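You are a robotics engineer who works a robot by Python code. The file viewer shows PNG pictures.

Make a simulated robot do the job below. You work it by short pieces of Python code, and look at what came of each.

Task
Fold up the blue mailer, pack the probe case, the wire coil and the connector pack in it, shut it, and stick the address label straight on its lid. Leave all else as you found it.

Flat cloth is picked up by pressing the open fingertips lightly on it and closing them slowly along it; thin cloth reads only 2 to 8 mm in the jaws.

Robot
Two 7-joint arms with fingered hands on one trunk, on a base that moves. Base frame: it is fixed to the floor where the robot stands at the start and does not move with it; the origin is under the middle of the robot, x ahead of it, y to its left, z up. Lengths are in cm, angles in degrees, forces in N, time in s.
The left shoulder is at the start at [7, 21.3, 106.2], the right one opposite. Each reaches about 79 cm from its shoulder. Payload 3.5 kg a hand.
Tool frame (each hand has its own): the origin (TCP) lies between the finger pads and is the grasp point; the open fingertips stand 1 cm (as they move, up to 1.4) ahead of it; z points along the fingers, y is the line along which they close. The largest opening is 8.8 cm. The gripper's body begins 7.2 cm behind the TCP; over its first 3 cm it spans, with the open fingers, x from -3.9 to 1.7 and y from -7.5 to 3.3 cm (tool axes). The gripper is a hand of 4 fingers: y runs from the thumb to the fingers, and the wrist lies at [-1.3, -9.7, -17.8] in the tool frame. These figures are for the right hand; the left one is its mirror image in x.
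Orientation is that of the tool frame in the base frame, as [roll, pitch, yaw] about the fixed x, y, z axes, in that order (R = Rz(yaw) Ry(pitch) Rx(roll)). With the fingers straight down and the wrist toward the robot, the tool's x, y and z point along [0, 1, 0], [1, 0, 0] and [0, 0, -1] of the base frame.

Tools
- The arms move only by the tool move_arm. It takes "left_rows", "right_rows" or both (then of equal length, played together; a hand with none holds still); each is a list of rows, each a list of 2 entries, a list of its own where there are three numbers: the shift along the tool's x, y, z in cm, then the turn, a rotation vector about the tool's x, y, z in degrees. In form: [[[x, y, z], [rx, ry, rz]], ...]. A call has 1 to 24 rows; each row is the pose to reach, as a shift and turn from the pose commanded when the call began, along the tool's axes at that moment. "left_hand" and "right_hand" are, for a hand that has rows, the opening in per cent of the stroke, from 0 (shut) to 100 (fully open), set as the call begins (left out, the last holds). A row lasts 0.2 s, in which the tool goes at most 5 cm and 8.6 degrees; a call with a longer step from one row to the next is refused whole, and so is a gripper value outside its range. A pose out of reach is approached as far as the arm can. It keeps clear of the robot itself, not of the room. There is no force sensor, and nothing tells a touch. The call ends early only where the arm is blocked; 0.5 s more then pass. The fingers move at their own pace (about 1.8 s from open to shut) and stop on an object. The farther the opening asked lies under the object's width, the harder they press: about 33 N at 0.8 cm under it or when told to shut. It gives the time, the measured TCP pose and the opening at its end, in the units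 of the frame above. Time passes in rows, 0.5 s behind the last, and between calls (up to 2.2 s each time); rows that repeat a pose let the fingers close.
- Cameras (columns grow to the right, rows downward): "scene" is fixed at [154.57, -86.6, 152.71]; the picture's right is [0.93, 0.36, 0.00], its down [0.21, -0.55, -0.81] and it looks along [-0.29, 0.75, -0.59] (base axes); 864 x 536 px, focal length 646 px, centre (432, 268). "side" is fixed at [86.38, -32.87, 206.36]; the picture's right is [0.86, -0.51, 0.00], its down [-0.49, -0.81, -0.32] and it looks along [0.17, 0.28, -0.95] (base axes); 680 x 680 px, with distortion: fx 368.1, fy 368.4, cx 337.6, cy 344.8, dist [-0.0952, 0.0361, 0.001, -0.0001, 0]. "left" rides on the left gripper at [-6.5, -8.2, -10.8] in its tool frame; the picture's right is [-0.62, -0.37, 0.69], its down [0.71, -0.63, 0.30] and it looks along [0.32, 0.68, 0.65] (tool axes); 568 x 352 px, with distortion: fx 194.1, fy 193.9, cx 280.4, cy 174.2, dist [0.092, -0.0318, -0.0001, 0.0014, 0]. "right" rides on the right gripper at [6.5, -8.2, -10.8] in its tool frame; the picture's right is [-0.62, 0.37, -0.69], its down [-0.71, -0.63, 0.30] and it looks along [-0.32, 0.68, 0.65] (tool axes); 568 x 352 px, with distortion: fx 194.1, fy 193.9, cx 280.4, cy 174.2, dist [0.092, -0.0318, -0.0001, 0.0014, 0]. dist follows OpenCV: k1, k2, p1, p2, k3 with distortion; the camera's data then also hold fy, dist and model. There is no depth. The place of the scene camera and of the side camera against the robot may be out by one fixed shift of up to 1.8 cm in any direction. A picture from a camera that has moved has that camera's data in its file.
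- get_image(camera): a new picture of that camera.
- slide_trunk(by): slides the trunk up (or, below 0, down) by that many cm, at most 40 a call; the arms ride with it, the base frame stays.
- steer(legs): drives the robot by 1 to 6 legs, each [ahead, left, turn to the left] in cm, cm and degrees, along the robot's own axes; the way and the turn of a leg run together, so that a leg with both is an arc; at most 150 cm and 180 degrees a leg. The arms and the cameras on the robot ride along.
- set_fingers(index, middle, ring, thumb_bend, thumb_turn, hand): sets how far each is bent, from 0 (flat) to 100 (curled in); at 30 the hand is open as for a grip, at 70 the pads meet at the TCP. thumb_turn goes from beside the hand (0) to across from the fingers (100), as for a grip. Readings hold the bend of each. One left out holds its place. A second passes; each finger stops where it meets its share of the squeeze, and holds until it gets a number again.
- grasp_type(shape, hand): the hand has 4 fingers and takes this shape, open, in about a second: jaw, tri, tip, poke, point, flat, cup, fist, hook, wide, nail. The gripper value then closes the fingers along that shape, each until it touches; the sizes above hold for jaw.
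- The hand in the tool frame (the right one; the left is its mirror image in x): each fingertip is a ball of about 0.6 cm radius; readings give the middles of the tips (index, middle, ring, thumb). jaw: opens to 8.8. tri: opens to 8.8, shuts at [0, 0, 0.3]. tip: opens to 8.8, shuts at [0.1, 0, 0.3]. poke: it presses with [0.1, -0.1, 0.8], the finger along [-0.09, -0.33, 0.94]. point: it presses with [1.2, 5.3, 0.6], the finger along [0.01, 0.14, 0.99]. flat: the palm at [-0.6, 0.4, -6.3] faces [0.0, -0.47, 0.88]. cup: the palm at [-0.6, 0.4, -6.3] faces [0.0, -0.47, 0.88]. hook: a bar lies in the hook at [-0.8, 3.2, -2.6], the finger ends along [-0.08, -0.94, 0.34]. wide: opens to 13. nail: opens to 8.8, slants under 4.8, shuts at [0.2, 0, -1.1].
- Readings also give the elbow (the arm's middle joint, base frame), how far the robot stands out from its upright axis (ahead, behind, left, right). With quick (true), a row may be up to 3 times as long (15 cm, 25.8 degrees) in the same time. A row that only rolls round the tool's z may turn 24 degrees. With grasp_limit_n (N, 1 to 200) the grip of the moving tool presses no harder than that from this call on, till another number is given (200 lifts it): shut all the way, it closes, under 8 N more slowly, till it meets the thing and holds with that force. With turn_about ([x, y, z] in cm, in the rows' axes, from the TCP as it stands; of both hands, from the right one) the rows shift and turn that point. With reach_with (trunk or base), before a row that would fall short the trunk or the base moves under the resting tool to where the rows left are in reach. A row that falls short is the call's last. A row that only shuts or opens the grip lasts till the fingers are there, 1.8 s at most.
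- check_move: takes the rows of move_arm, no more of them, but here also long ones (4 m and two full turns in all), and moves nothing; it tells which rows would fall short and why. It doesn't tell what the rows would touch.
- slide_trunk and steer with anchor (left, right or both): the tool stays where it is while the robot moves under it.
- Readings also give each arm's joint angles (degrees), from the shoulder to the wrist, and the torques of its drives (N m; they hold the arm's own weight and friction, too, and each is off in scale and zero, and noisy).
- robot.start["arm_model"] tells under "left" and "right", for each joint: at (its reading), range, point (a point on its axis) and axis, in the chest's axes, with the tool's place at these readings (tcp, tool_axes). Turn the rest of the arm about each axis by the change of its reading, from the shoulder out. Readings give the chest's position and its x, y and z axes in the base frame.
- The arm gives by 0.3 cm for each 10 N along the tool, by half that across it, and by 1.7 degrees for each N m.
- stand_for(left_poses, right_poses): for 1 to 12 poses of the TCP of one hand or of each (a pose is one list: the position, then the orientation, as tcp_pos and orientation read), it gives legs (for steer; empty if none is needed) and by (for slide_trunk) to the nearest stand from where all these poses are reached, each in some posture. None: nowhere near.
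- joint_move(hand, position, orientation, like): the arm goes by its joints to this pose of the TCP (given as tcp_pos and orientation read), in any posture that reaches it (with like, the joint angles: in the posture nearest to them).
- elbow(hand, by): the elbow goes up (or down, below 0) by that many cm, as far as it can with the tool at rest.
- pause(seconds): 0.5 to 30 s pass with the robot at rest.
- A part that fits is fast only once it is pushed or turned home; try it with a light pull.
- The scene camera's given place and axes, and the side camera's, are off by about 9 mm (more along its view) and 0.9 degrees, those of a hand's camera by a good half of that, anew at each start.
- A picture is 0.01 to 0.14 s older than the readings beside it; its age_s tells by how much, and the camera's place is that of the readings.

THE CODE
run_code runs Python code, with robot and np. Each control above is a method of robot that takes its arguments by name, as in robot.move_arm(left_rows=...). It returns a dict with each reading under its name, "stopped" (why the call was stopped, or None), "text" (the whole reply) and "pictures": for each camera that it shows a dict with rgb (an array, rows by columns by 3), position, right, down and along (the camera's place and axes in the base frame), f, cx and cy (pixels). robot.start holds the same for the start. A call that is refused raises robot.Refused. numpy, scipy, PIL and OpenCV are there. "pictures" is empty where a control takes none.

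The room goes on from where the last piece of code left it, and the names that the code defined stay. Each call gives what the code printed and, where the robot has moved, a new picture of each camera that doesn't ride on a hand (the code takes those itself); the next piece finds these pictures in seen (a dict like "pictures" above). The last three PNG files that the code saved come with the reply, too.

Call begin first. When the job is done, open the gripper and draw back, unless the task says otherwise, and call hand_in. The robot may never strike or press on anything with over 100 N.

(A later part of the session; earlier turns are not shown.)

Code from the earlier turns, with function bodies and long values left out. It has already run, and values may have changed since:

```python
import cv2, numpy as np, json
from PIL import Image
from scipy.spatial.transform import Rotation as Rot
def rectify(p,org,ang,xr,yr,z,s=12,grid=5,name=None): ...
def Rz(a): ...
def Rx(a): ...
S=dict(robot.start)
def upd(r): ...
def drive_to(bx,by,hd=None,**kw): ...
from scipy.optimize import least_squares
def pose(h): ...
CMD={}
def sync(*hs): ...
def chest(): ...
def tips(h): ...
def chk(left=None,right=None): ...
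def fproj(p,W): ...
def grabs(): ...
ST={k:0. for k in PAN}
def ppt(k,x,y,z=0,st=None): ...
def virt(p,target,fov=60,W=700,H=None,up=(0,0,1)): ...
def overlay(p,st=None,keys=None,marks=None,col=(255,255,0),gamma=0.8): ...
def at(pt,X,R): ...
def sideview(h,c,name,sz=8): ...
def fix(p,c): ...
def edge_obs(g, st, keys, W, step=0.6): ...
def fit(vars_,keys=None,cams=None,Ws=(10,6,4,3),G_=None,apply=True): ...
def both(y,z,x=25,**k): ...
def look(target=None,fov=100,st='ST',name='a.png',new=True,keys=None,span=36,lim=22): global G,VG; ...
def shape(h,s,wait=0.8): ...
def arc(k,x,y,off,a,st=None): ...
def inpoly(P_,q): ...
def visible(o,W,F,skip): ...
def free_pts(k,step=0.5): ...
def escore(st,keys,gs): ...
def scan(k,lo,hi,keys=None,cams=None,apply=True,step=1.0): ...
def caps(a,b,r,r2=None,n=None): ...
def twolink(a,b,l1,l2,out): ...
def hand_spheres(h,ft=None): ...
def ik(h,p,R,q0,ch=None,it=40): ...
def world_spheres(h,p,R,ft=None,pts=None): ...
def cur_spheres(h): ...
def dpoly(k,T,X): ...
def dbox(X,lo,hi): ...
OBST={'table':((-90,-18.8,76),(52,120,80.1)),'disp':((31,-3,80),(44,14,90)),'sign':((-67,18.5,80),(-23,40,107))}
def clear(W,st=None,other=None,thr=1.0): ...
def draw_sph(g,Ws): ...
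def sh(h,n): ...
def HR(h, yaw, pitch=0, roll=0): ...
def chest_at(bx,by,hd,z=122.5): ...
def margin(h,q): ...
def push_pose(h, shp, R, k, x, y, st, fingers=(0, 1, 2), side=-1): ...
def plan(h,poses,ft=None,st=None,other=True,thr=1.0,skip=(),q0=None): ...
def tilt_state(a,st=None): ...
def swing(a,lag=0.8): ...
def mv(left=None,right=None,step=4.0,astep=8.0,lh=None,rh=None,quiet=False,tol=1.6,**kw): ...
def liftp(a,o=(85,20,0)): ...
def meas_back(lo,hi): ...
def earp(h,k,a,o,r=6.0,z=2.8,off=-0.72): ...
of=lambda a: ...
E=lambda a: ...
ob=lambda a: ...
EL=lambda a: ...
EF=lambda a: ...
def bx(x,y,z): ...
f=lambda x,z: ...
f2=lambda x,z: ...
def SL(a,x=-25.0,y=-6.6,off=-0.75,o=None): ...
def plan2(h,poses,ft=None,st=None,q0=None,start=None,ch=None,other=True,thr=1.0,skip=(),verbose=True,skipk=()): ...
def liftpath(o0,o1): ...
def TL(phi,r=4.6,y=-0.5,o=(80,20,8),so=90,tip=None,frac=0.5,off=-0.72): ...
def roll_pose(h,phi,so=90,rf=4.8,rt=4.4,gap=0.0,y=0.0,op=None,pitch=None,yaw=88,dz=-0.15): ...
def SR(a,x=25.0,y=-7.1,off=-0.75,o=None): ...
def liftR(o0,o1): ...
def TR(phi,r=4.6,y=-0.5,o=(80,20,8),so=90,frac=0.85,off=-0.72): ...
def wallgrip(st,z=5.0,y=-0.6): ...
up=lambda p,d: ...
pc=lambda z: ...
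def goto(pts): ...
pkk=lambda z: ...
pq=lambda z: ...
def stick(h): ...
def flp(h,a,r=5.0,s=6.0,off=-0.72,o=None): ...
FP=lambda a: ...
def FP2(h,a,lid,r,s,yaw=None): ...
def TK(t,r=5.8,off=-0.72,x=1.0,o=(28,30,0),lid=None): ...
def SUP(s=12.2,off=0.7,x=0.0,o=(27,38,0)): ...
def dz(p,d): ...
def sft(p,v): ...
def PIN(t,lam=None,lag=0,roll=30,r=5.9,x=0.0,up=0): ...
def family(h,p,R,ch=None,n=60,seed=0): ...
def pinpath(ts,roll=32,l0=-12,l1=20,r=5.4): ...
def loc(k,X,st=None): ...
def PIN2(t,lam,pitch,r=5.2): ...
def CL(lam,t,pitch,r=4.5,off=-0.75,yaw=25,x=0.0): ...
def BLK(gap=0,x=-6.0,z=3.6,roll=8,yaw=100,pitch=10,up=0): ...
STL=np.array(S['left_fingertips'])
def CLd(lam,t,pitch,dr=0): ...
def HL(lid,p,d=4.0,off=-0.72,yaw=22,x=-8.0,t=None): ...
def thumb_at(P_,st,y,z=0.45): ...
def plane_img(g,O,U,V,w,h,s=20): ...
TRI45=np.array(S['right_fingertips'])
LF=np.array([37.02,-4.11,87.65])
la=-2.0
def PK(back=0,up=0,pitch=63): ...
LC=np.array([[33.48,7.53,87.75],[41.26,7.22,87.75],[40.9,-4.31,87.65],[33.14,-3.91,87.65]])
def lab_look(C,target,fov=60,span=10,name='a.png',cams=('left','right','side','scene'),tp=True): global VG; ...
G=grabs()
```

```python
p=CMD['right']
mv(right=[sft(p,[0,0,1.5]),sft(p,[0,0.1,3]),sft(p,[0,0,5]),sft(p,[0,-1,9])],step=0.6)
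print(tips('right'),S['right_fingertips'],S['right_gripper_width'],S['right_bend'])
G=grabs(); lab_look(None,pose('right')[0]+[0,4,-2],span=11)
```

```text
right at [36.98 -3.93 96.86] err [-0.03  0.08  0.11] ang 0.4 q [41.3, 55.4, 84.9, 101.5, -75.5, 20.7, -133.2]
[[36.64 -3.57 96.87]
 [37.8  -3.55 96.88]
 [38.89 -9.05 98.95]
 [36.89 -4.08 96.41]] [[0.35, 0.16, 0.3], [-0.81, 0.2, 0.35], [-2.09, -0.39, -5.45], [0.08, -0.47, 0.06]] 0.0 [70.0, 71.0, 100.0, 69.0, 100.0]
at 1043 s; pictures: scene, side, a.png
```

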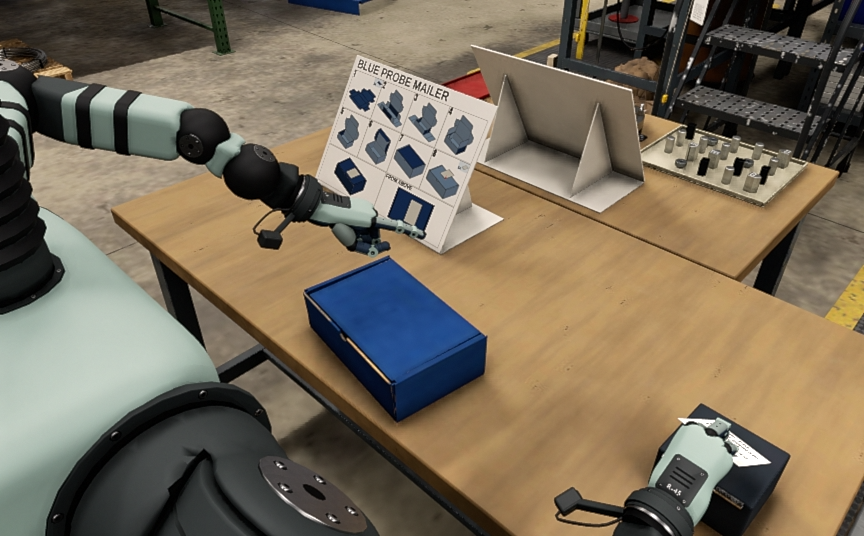

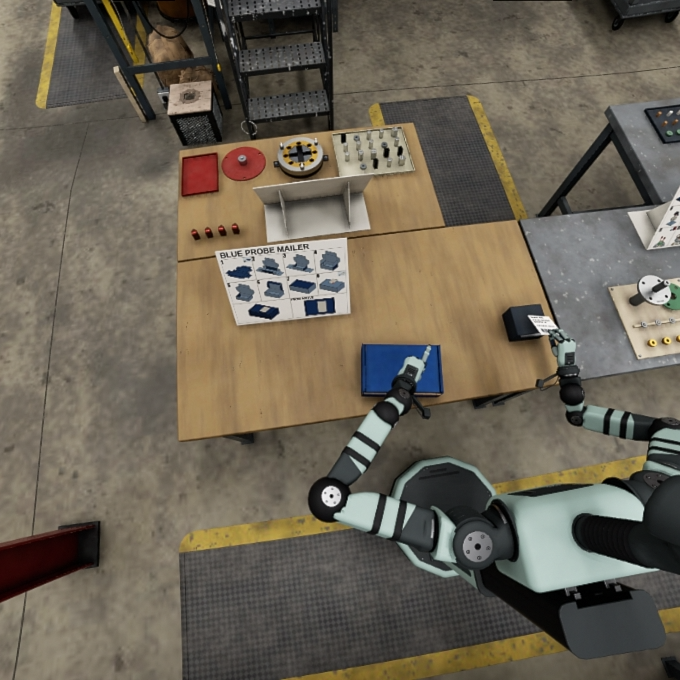

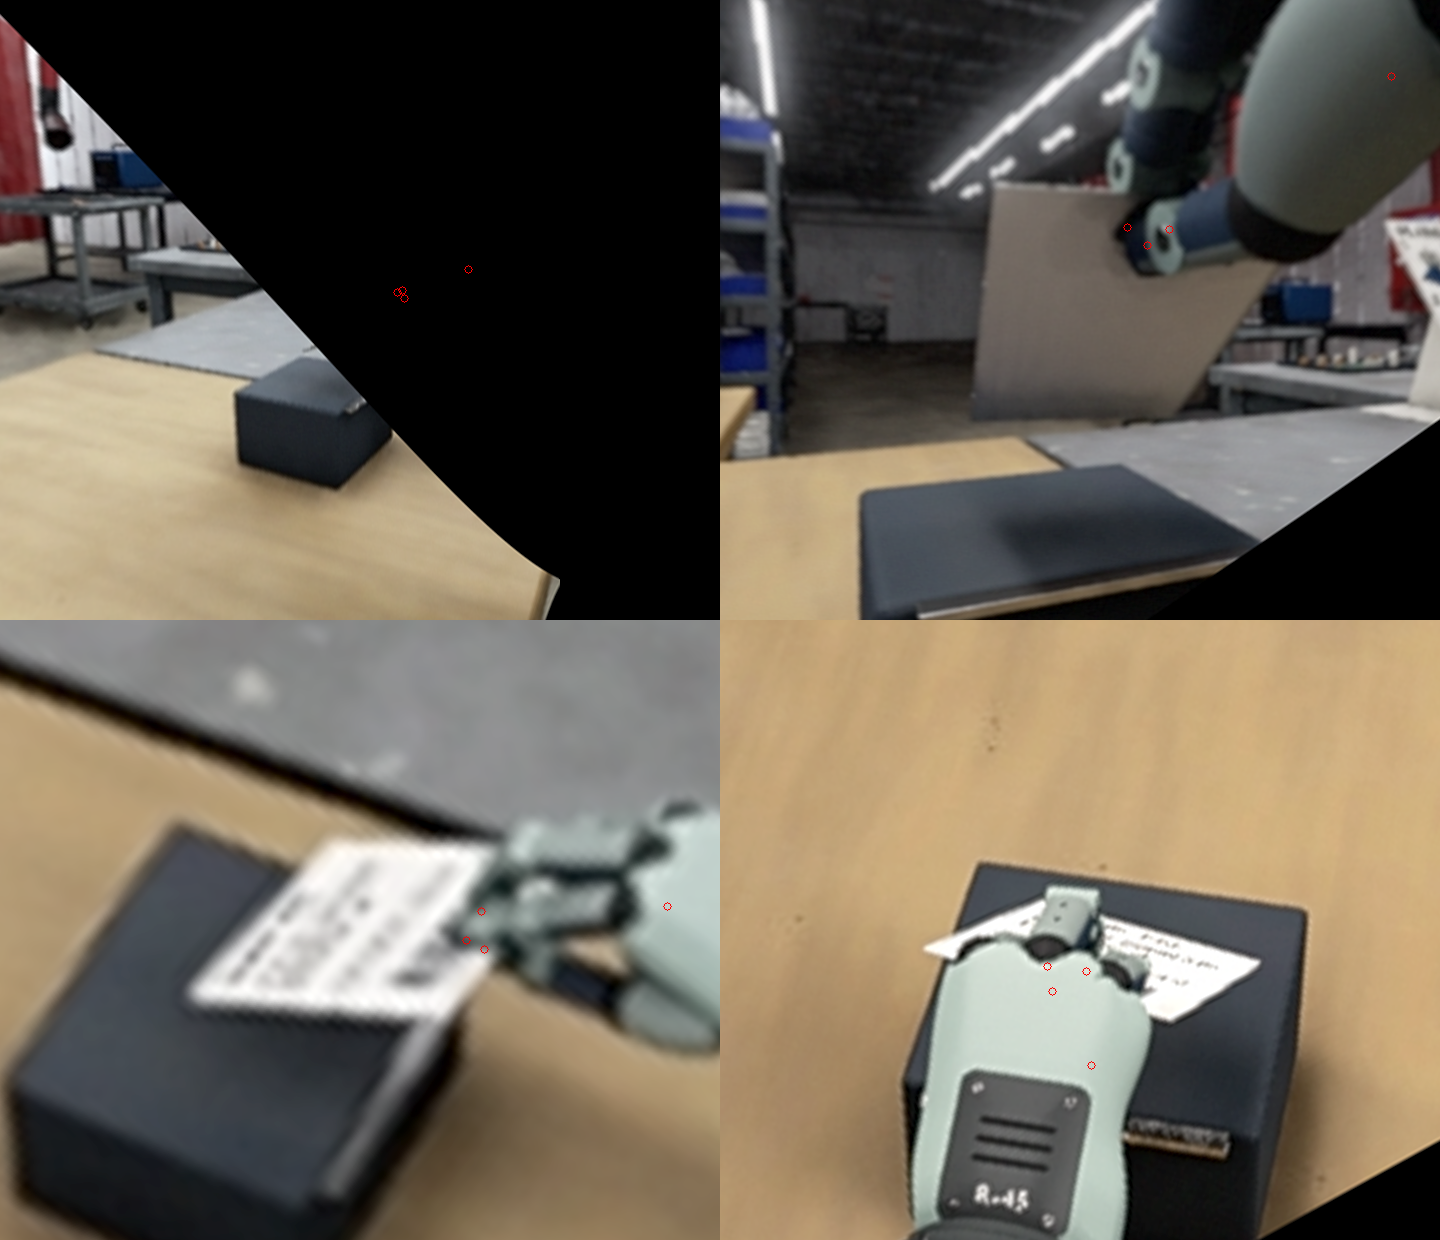

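```python
LW,LL=7.76,11.5
LQ=np.array([[-LW/2,LL/2,0],[LW/2,LL/2,0],[LW/2,-LL/2,0],[-LW/2,-LL/2,0]])  # FL,FR,NR,NL
def labfit(obs,c0,R0_):
    def res(x):
        R=Rot.from_rotvec(x[3:]).as_matrix()@R0_; C=LQ@R.T+x[:3]
        return np.concatenate([(fproj(g,C[i:i+1])[0]-[u,v])*w for g,i,u,v,w in obs])
    s=least_squares(res,np.r_[c0,0,0,0]); print('res',s.fun.round(1))
    return s.x[:3],Rot.from_rotvec(s.x[3:]).as_matrix()@R0_
r_,s_,d_=VG['right'],VG['scene'],VG['side']
c,R=labfit([(r_,3,273,182,1),(r_,0,253,419,1),(r_,1,454,413,1),(s_,3,204,329,1),(s_,1,541,343,1),(s_,2,451,401,1),(d_,0,187,381,.5),(d_,1,331,222,.5),(d_,3,447,397,.5)],[37,0,94],Rx(-30))
print(c,Rot.from_matrix(R).as_euler('xyz',degrees=True),LQ@R.T+c)
pT,RT_=pose('right'); LT_c=RT_.T@(c-pT); LT_R=RT_.T@R; print(LT_c,LT_R, 'pinch in label',R.T@(tips('right')[3]-c),R.T@(tips('right')[0]-c),R.T@(tips('right')[1]-c))
lab_look(LQ@R.T+c,pose('right')[0]+[0,4,-2],span=11)
```

```text
res [-1.7 -1.9 -4.6 -0.   1.   0.1 -1.8  1.7  3.9  0.5  4.8  1.1  0.4 -0.1  1.1 -0.  -4.2  2.5]
[37.77 -0.36 94.23] [-35.07   0.63 -10.67] [[34.79  4.99 90.97]
 [42.42  3.56 90.89]
 [40.75 -5.7  97.49]
 [33.12 -4.27 97.58]]
[-0.67 -0.74  4.39] [[-0.99 -0.12 -0.09]
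 [-0.08 -0.15  0.99]
 [-0.13  0.98  0.14]] pinch in label [-0.2  -4.38 -0.41] [-0.54 -4.27  0.21] [ 0.59 -4.09  0.37]
at 1043 s; pictures: a.png
```

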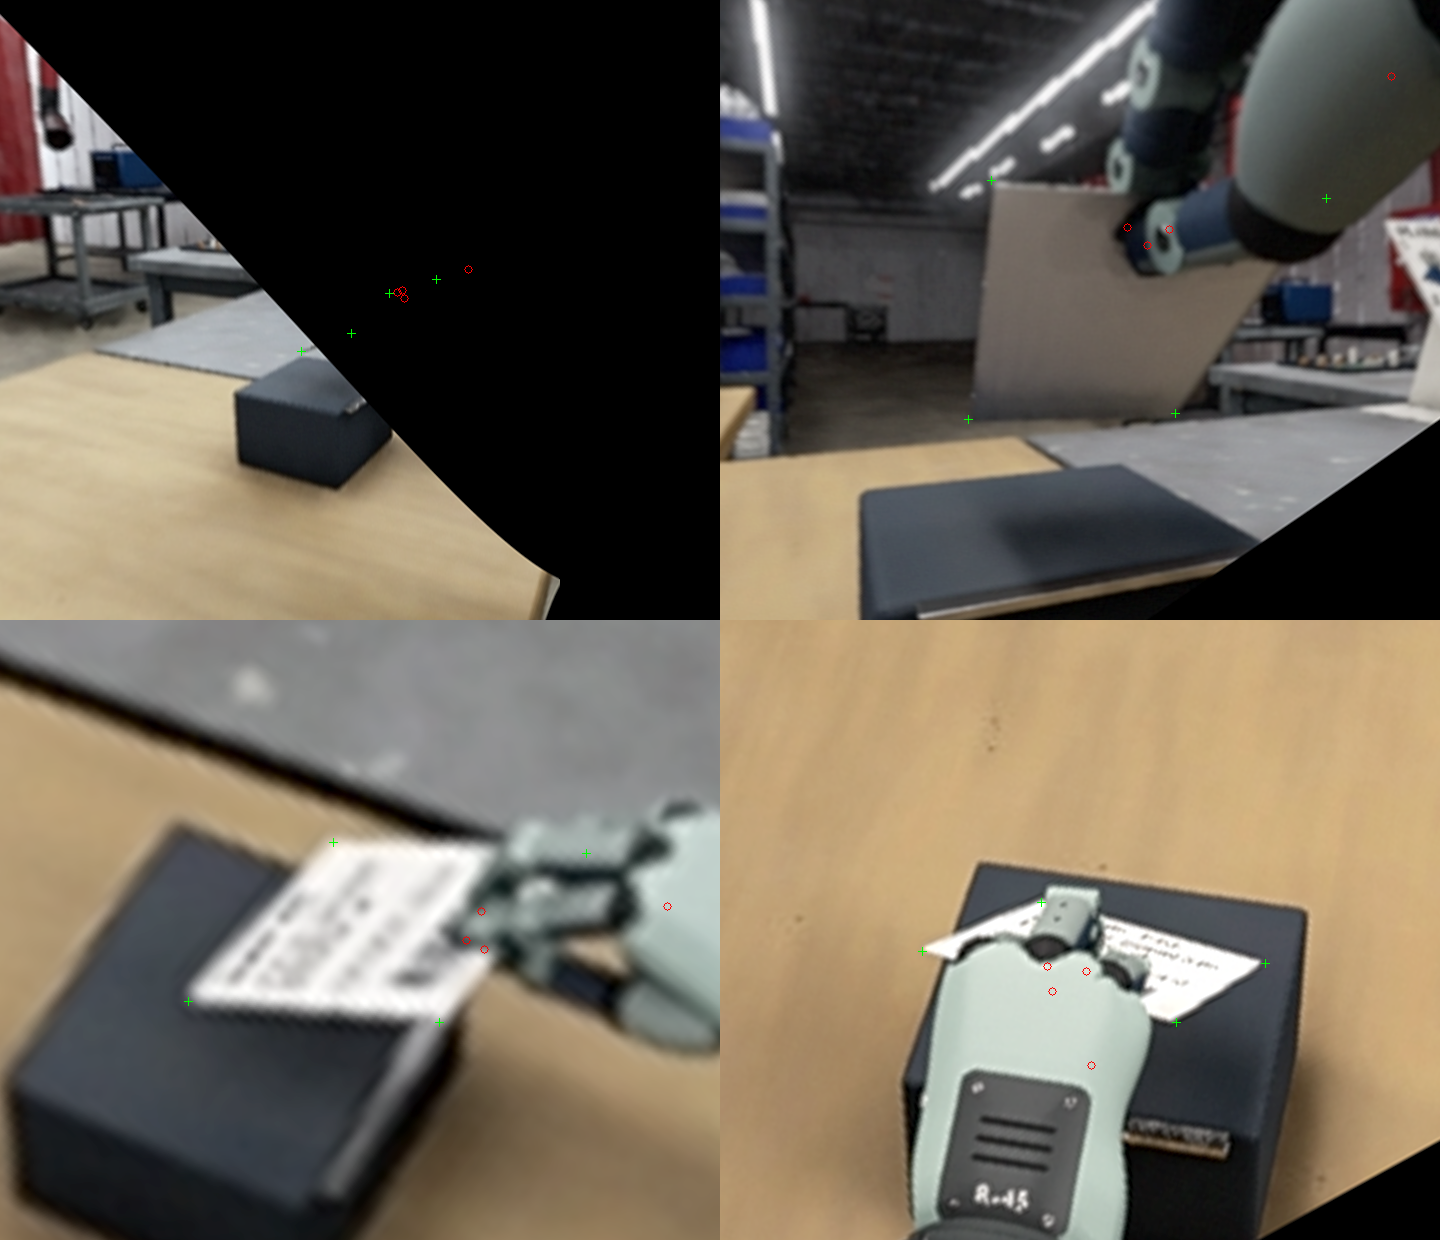

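```python
def LP(alpha,up=0,dx=0,dy=0,dth=0,zl=87.8):
    # far-edge middle of the label on the lid
    E=ppt('bottom',2.0+dx,0.1+LL/2+dy,0); E[2]=zl+0.06+up
    Rl=Rz(ST['th']+dth)@Rx(-alpha); cl=E-Rl@np.array([0,LL/2,0])
    R=Rl@LT_R.T; return (cl-R@LT_c,R)
TR0=np.array(S['right_fingertips'])
for a in (26,22,18,15):
    p,R=LP(a); print(a,p.round(1),clear(world_spheres('right',p,R,TR0),ST,None,2.0)[:4])
def LPR(y=4.6,x=2.0,up=0,yaw=65,pitch=0,zl=87.8):
    X=ppt('bottom',x,y,0); X[2]=zl+0.15+0.6+up
    return at(STL[0],X,Rz(ST['th'])@HR('left',yaw,pitch))
for bx_,by_ in [(-16,-64),(-22,-64),(-28,-64),(-22,-70),(-28,-70)]:
  for cz in (123.6,114):
    ch=chest_at(bx_,by_+2,90,cz); s=''
    q0=S['right_joint angles']
    for a in (35,22):
        q0,e,pts=ik('right',*LP(a),q0,ch=ch); s+=' | R%d e%.1f m%d %s'%(a,e,margin('right',q0),q0.round().astype(int).tolist())
    ql,e,pts=ik('left',*LPR(),[104,51,31,68,-16,-40,-88],ch=ch)
    print(bx_,by_,cz,'L e%.1f m%d el%d'%(e,margin('left',ql),ql[3]),s)
```

```text
26 [-10.2  -9.8  92.4] [(1.5, 'thumb', 'front')]
22 [-10.3 -10.1  91.7] [(0.5, 'thumb', 'front'), (1.1, 'thumb', 'lid'), (1.1, 'thumb', 'tuck')]
18 [-10.3 -10.4  91.1] [(-0.5, 'thumb', 'front'), (0.3, 'thumb', 'lid'), (0.3, 'thumb', 'tuck')]
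15 [-10.4 -10.5  90.6] [(-1.1, 'thumb', 'front'), (-0.3, 'thumb', 'lid'), (-0.3, 'thumb', 'tuck')]
-16 -64 123.6 L e0.0 m30 el66  | R35 e0.0 m3 [20, 18, 101, 96, -79, 10, -169] | R22 e0.0 m2 [17, 12, 102, 77, -82, -10, -158]
-16 -64 114 L e0.0 m33 el76  | R35 e3.0 m2 [35, 26, 92, 112, -82, 21, -170] | R22 e1.5 m2 [24, 20, 98, 100, -82, -1, -170]
-22 -64 123.6 L e0.0 m22 el59  | R35 e0.0 m4 [22, 29, 98, 101, -80, 12, -163] | R22 e0.0 m2 [16, 22, 103, 83, -82, -9, -154]
-22 -64 114 L e0.0 m25 el70  | R35 e1.6 m2 [33, 36, 94, 119, -82, 22, -170] | R22 e0.4 m2 [23, 30, 99, 108, -82, 1, -170]
-28 -64 123.6 L e0.0 m12 el47  | R35 e0.0 m2 [26, 40, 93, 104, -82, 14, -154] | R22 e0.0 m2 [15, 31, 104, 86, -82, -9, -148]
-28 -64 114 L e0.0 m16 el60  | R35 e0.0 m2 [30, 45, 98, 124, -81, 22, -169] | R22 e0.0 m2 [22, 41, 100, 112, -82, 2, -164]
-22 -70 123.6 L e0.2 m9 el11  | R35 e0.0 m2 [38, 27, 86, 88, -82, 23, -150] | R22 e0.0 m2 [26, 18, 98, 69, -82, -1, -144]
-22 -70 114 L e0.0 m18 el41  | R35 e0.0 m2 [44, 32, 91, 108, -82, 31, -165] | R22 e0.0 m2 [34, 28, 95, 96, -82, 10, -161]
-28 -70 123.6 L e2.4 m2 el4  | R35 e0.0 m4 [39, 37, 85, 91, -80, 22, -143] | R22 e0.0 m2 [26, 27, 98, 72, -82, -1, -139]
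-28 -70 114 L e0.0 m4 el16  | R35 e0.0 m5 [46, 44, 88, 111, -79, 31, -155] | R22 e0.0 m2 [35, 38, 94, 99, -82, 10, -154]
at 1043 s; pictures: none, as the robot has not moved
```

```python
mv(right=sft(CMD['right'],[0,-2,3]),step=1.5,quiet=True)
r=drive_to(-24,-64,90); sync(); print(r['stopped'],pose('left')[0],pose('right')[0],S['right_fingertips'])
W=[LP(33,up=7),LP(26,up=3)]
plan2('right',W,thr=2.5); chk(right=W)
G=grabs(); pT,RT_=pose('right'); Cl=(LQ@LT_R.T+LT_c)@RT_.T+pT
lab_look(Cl,Cl.mean(0),span=16,fov=70)
```

```text
base [-24.33 -63.59  89.96]
None [-44.55 -10.59 100.1 ] [ 3.1  -6.18 99.9 ] [[0.77, 0.08, 0.35], [-0.98, 0.33, 0.3], [-2.09, -0.39, -5.45], [-0.11, -0.52, 0.13]]
0 [-10.1  -9.2 100.5] e0.2 m2 [28, 37, 97, 117, -82, 17, -170] []
1 [-10.2  -9.8  95.4] e0.0 m2 [21, 32, 99, 100, -82, 2, -160] []
every row is in reach
right fingertips at the last pose, as now bent (base frame): [[118.9, -19.4, 95.3], [120.4, -20.1, 95.4], [119.1, -25.7, 96.7], [119.5, -20.0, 94.7]]
at 1047 s; pictures: scene, side, a.png
```

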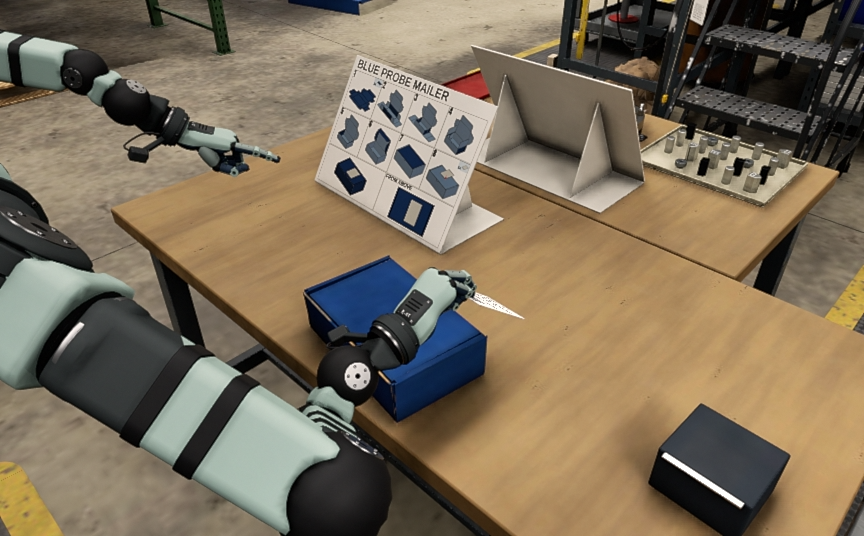

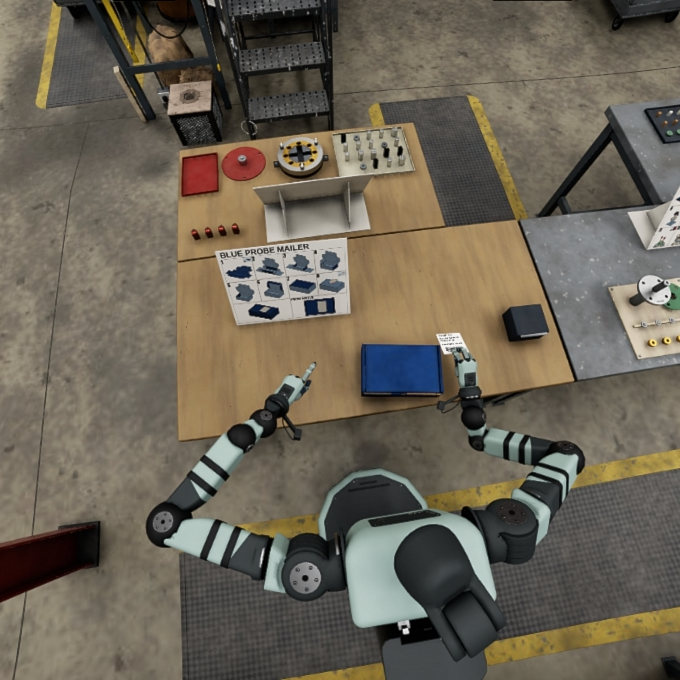

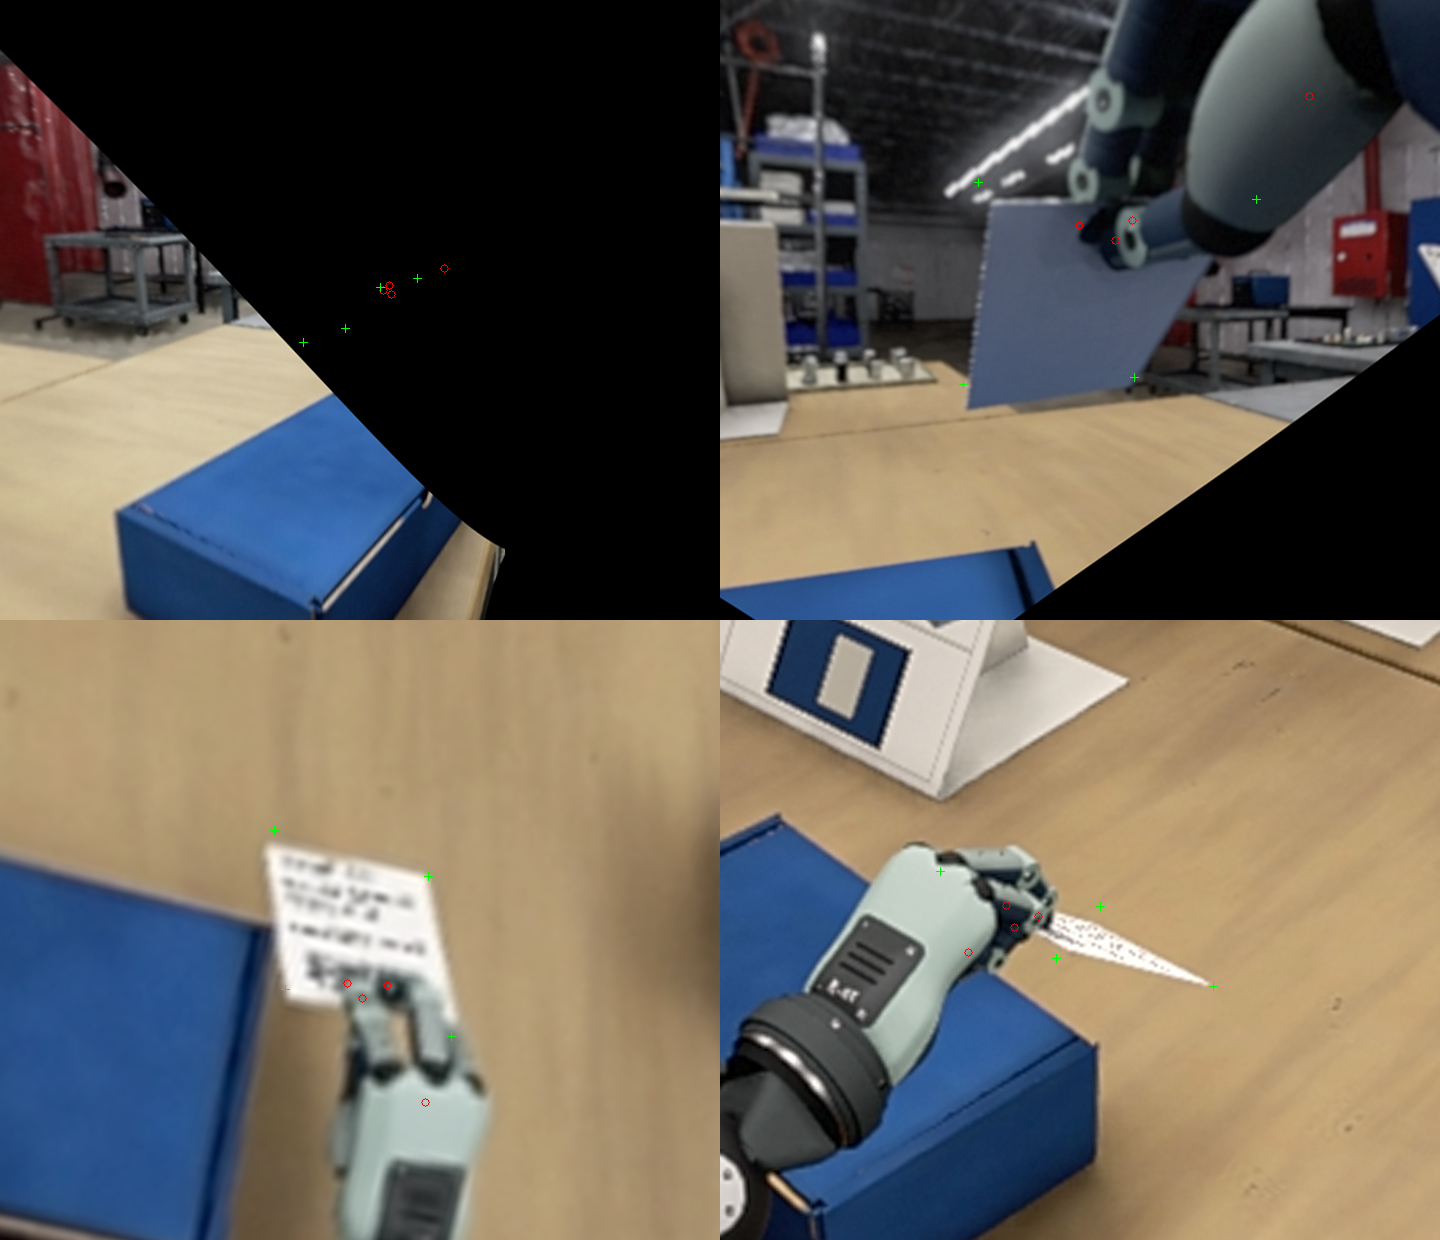

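```python
r_,s_,d_=VG['right'],VG['scene'],VG['side']
c,R=labfit([(r_,3,272,201,1),(r_,0,248,409,1),(r_,1,413,386,.5),(s_,1,492,366,1),(d_,0,265,226,.7),(d_,1,427,257,.7),(d_,3,288,378,.7)],Cl.mean(0),Rx(-35))
def setlab(c,R):
    global LT_c,LT_R
    pT,RT_=pose('right'); LT_c=RT_.T@(c-pT); LT_R=RT_.T@R
    print('c',c.round(2),'rpy',Rot.from_matrix(R).as_euler('xyz',degrees=True).round(1),'tips in label',((tips('right')[[3,0,1]]-c)@R).round(2).tolist())
setlab(c,R)
lab_look(LQ@R.T+c,c,span=12,fov=60)
```

```text
res [-0.4 -0.6 -2.7 -0.2  0.1 -2.1  2.8  2.9  0.9  1.5  0.2 -1.1 -0.9  1.2]
c [ 4.03 -2.74 96.89] rpy [-38.4  -4.6  -5.1] tips in label [[-0.3, -4.41, -0.27], [-1.17, -4.39, 0.38], [0.59, -4.33, 0.57]]
at 1047 s; pictures: a.png
```

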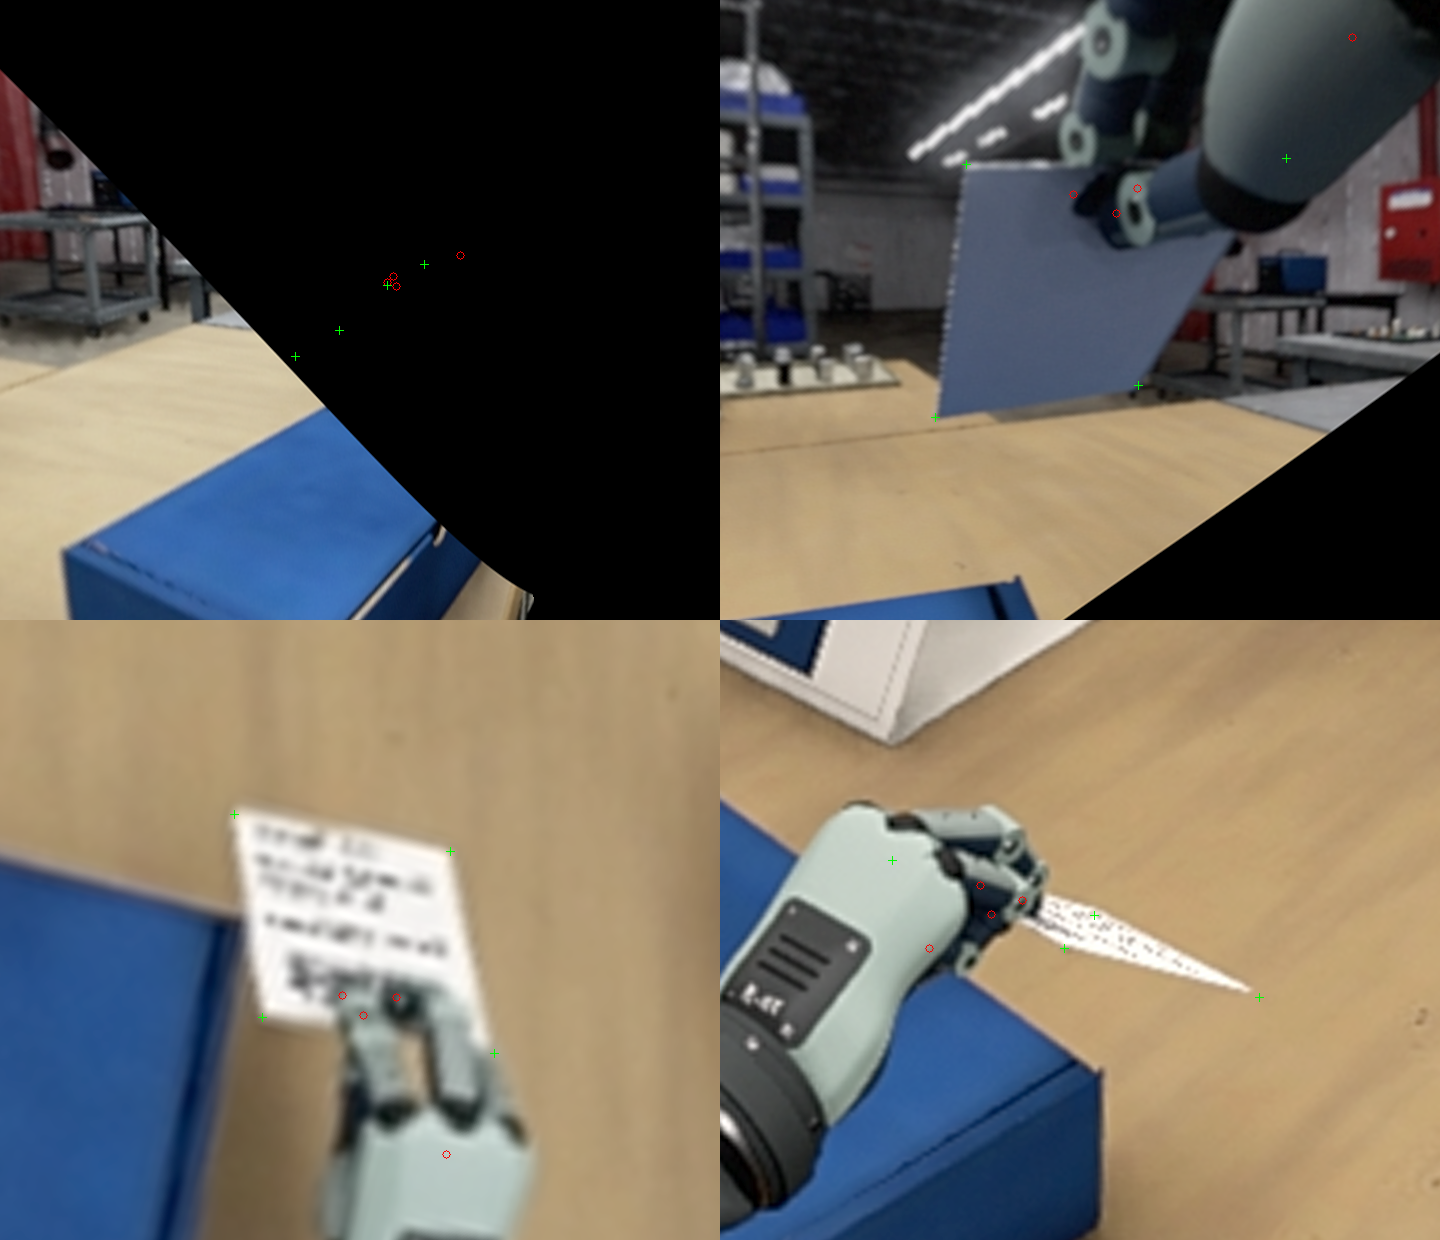

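```python
W=[LP(36,up=6),LP(30,up=2.2)]
WL=[(np.array([-32,-4,99.]),HR('left',50,8)),sft(LPR(up=3.0),[-7,-1,1])]
plan2('right',W,thr=2.0); plan2('left',WL,thr=2.0); chk(left=WL,right=W)
mv(right=W,left=WL,step=2.0,astep=3)
ims=[]
for i in range(4):
    G=grabs(); pT,RT_=pose('right'); Cl=(LQ@LT_R.T+LT_c)@RT_.T+pT
    ims.append(virt(G['right'],Cl.mean(0),50,360,310)['rgb']); print(S['right_fingertips'])
    if i<3: upd(robot.pause(seconds=0.5))
Image.fromarray(np.hstack(ims)).save('w.png')
lab_look(Cl,Cl.mean(0),span=15,fov=60)
```

```text
0 [-10.3  -8.9 100.1] e0.4 m2 [22, 30, 105, 113, -82, 14, -170] []
1 [-10.4  -9.5  95.4] e0.0 m2 [17, 26, 106, 99, -82, 1, -161] []
0 [-32.  -4.  99.] e0.0 m25 [102, 39, 68, 98, 30, 2, -80] []
1 [-23.8  -4.2  90.6] e0.0 m38 [94, 15, 63, 71, 28, -19, -98] []
every row is in reach
left fingertips at the last pose, as now bent (base frame): [[116.8, -11.6, 92.6], [108.4, -8.7, 95.3], [108.4, -7.4, 95.8], [111.6, -11.8, 93.4]]
right fingertips at the last pose, as now bent (base frame): [[118.9, -19.0, 95.4], [120.4, -19.8, 95.4], [118.7, -25.4, 96.5], [119.4, -19.7, 94.7]]
left at [-23.76  -4.12  90.51] err [ 0.09  0.11 -0.05] ang 0.4 q [95.2, 15.3, 60.8, 72.2, 26.3, -19.0, -96.2]
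right at [-10.13  -9.52  95.25] err [ 0.29 -0.01 -0.19] ang 0.4 q [13.1, 25.4, 111.6, 100.5, -77.4, -1.4, -162.0]
[[0.48, 0.27, 0.26], [-0.83, 0.24, 0.29], [-2.09, -0.39, -5.45], [-0.21, -0.46, 0.11]]
[[0.48, 0.27, 0.26], [-0.83, 0.24, 0.29], [-2.09, -0.39, -5.45], [-0.21, -0.46, 0.11]]
[[0.48, 0.27, 0.26], [-0.83, 0.24, 0.29], [-2.09, -0.39, -5.45], [-0.21, -0.46, 0.11]]
[[0.48, 0.27, 0.26], [-0.83, 0.24, 0.29], [-2.09, -0.39, -5.45], [-0.21, -0.46, 0.11]]
at 1053 s; pictures: scene, side, w.png, a.png
```

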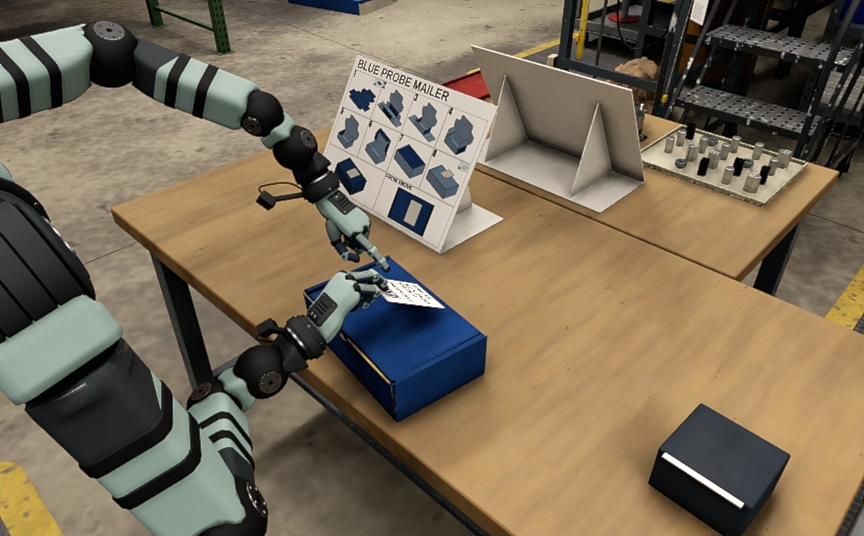

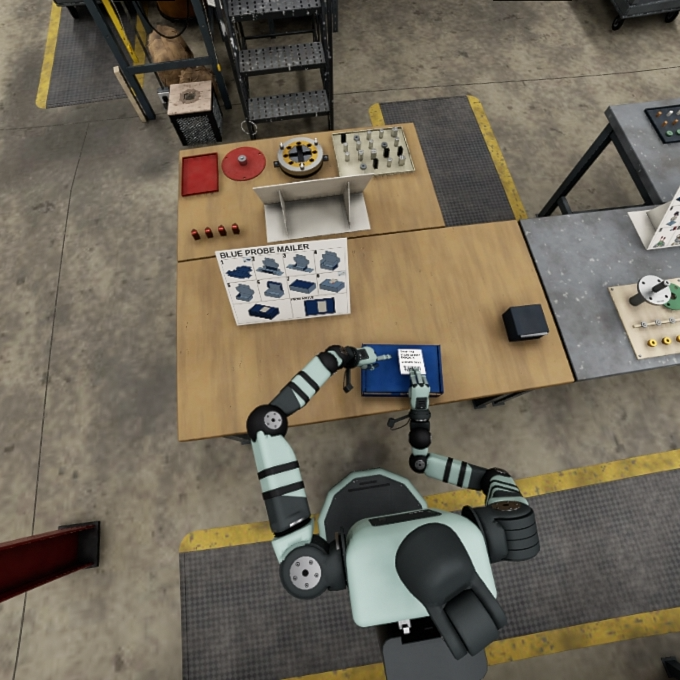

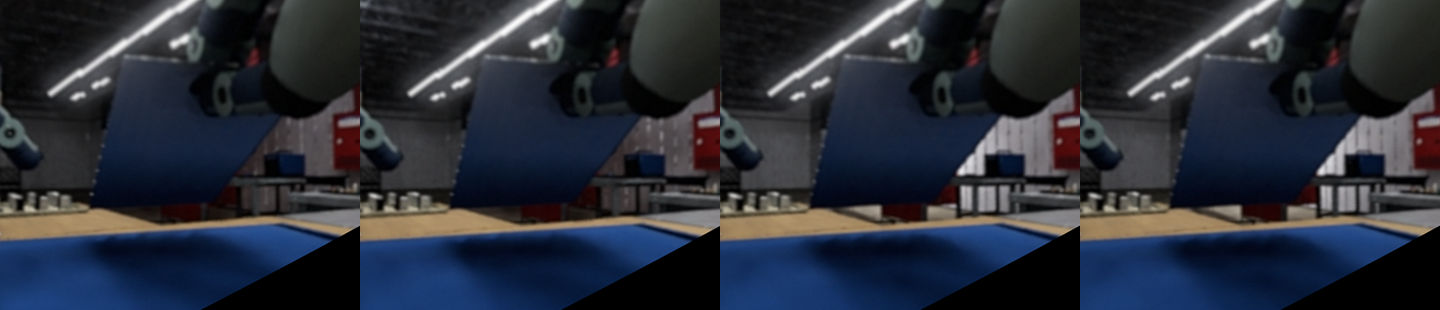

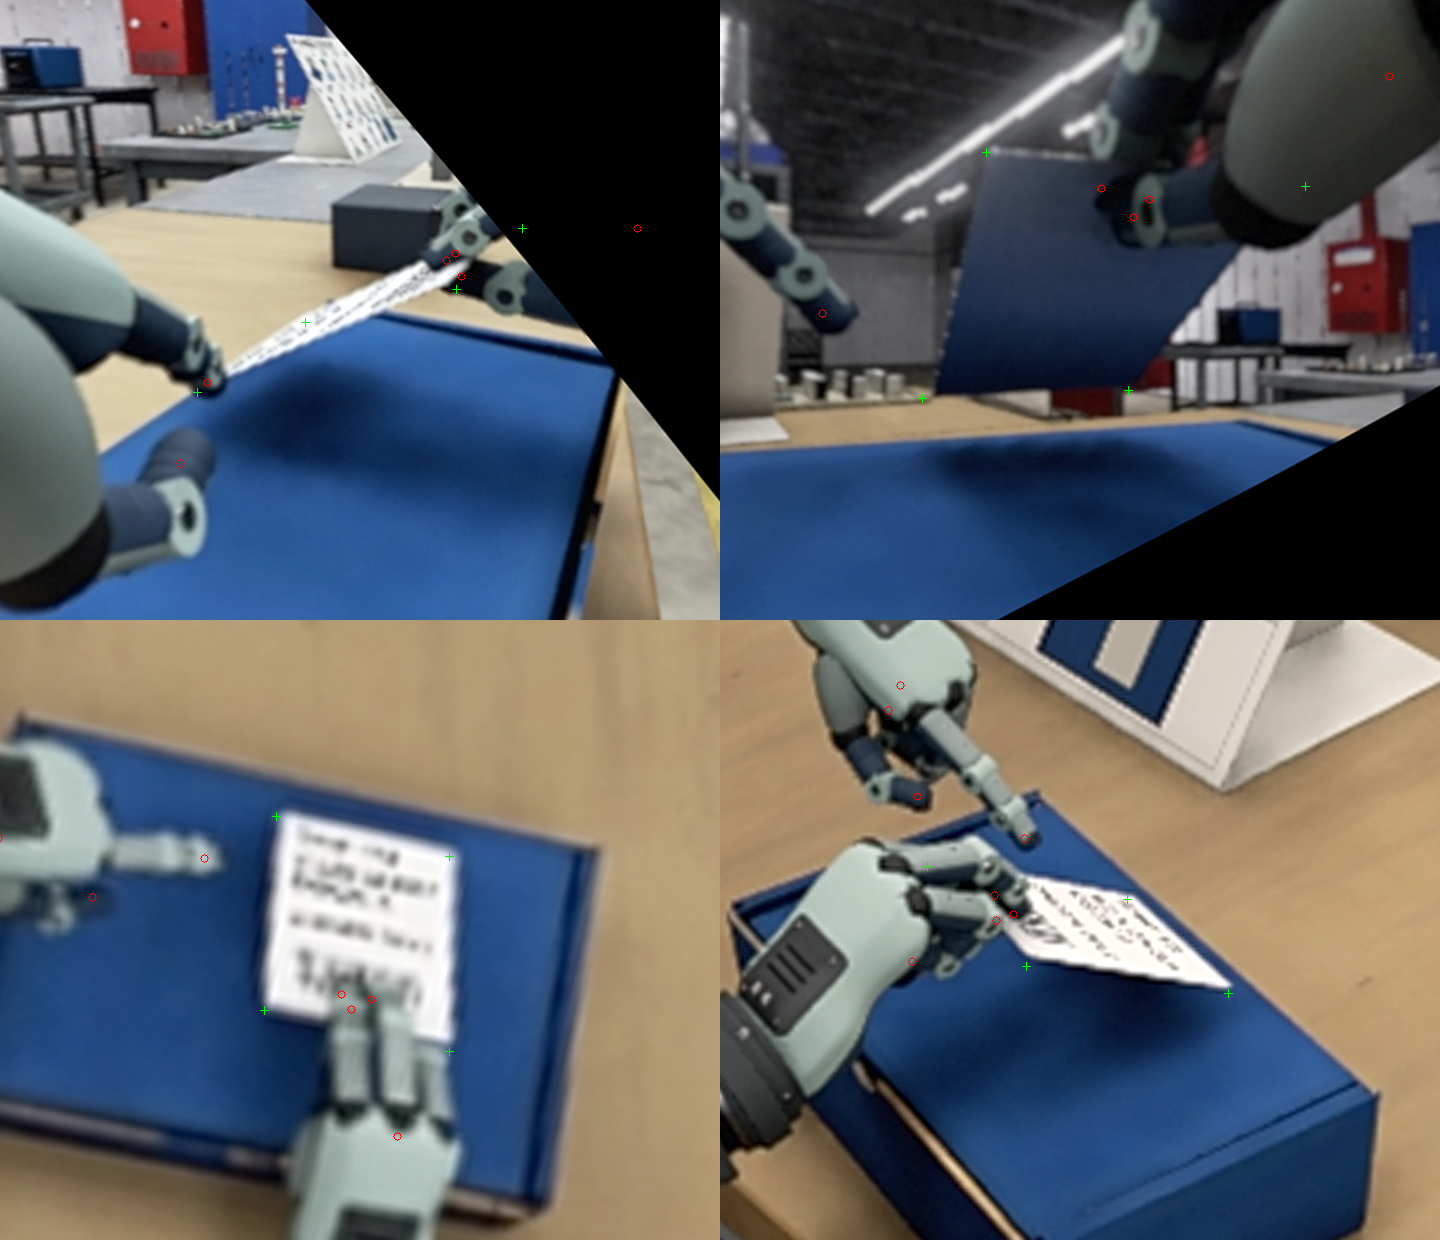

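```python
r_,s_,d_,l_=VG['right'],VG['scene'],VG['side'],VG['left']
c,R=labfit([(r_,3,270,152,1),(r_,0,215,396,1),(r_,1,415,386,.5),(s_,0,409,279,1),(s_,1,512,367,1),(s_,2,304,337,1),(d_,0,281,191,.7),(d_,1,459,232,.7),(d_,3,265,380,.7),(d_,2,452,422,.7)],Cl.mean(0),Rx(-30))
setlab(c,R)
print('box coords',loc('bottom',LQ@R.T+c).round(2))
# box pose from the lid's outline
def rect_pair(z,name='r.png',cams=('side','scene'),s=24):
    Image.fromarray(np.hstack([rectify(G[k],[ST['x'],ST['y']],ST['th'],(-15,15),(-10,10),z,s,2) for k in cams])).save(name)
rect_pair(87.9)
```

```text
res [-2.7 -1.3 -4.1 -0.5 -0.5 -3.3  3.4  1.8  2.4  1.8  4.4  0.5  2.1  3.  -0.5  1.6  0.3  5.2  0.1  3.7]
c [-8.93 -5.69 92.95] rpy [-30.4  -2.4  -9.9] tips in label [[-0.29, -4.39, -0.45], [-0.92, -4.47, 0.34], [0.37, -4.28, 0.23]]
box coords [[-1.31  5.93  9.48]
 [ 6.44  5.93  9.81]
 [ 6.19 -3.99 15.62]
 [-1.56 -3.99 15.29]]
at 1053 s; pictures: r.png
```

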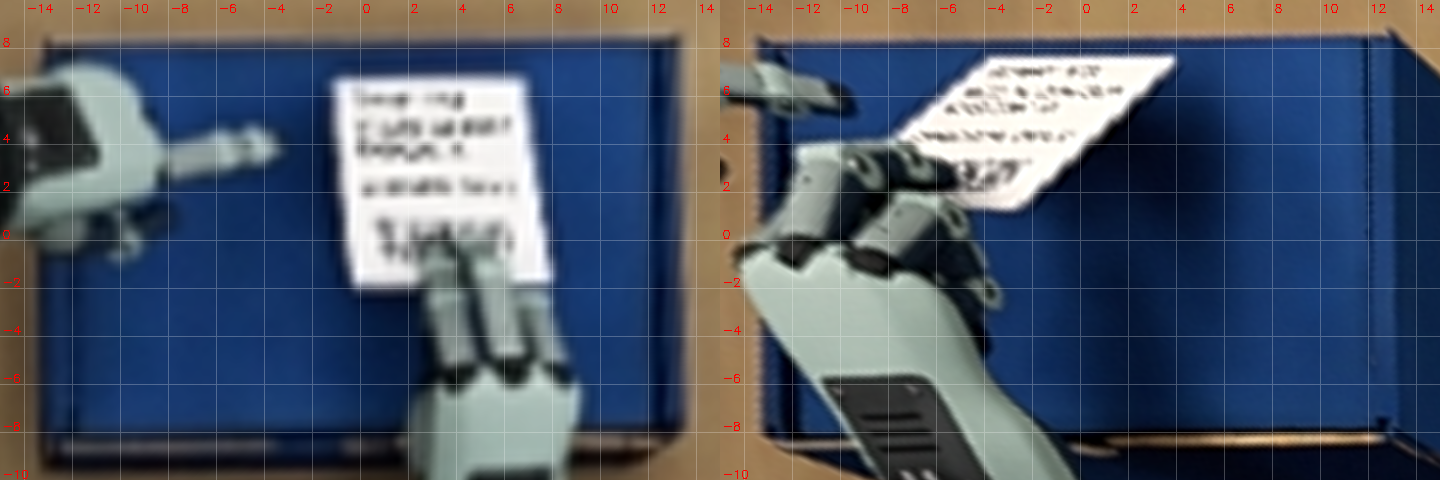

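```python
ST['th']=-9.45
def comp(P_):  # command so that the measured pose becomes P_
    pm,Rm=pose('right'); pc,Rc=CMD['right']; return (P_[0]+(pc-pm),(Rc@Rm.T)@P_[1])
T=comp(LP(27,up=0.6)); plan2('right',[T],thr=2.0)
mv(right=T,left=sft(LPR(up=4.0),[-8,1.5,2]),step=0.8,astep=1.5)
upd(robot.pause(seconds=0.5))
G=grabs(); pT,RT_=pose('right'); Cl=(LQ@LT_R.T+LT_c)@RT_.T+pT
lab_look(Cl,Cl.mean(0),span=11,fov=55)
rect_pair(87.9)
```

```text
0 [-10.8  -9.8  93.3] e0.0 m4 [12, 21, 112, 90, -79, -8, -154] []
left at [-24.9   -1.65  92.61] err [-0.04  0.11  0.05] ang 0.6 q [96.9, 14.1, 60.4, 66.1, 27.2, -24.8, -97.1]
right at [-10.64  -9.78  93.25] err [ 0.16  0.03 -0.1 ] ang 0.3 q [9.5, 20.6, 115.9, 91.4, -76.0, -10.7, -154.8]
at 1055 s; pictures: scene, side, a.png, r.png
```

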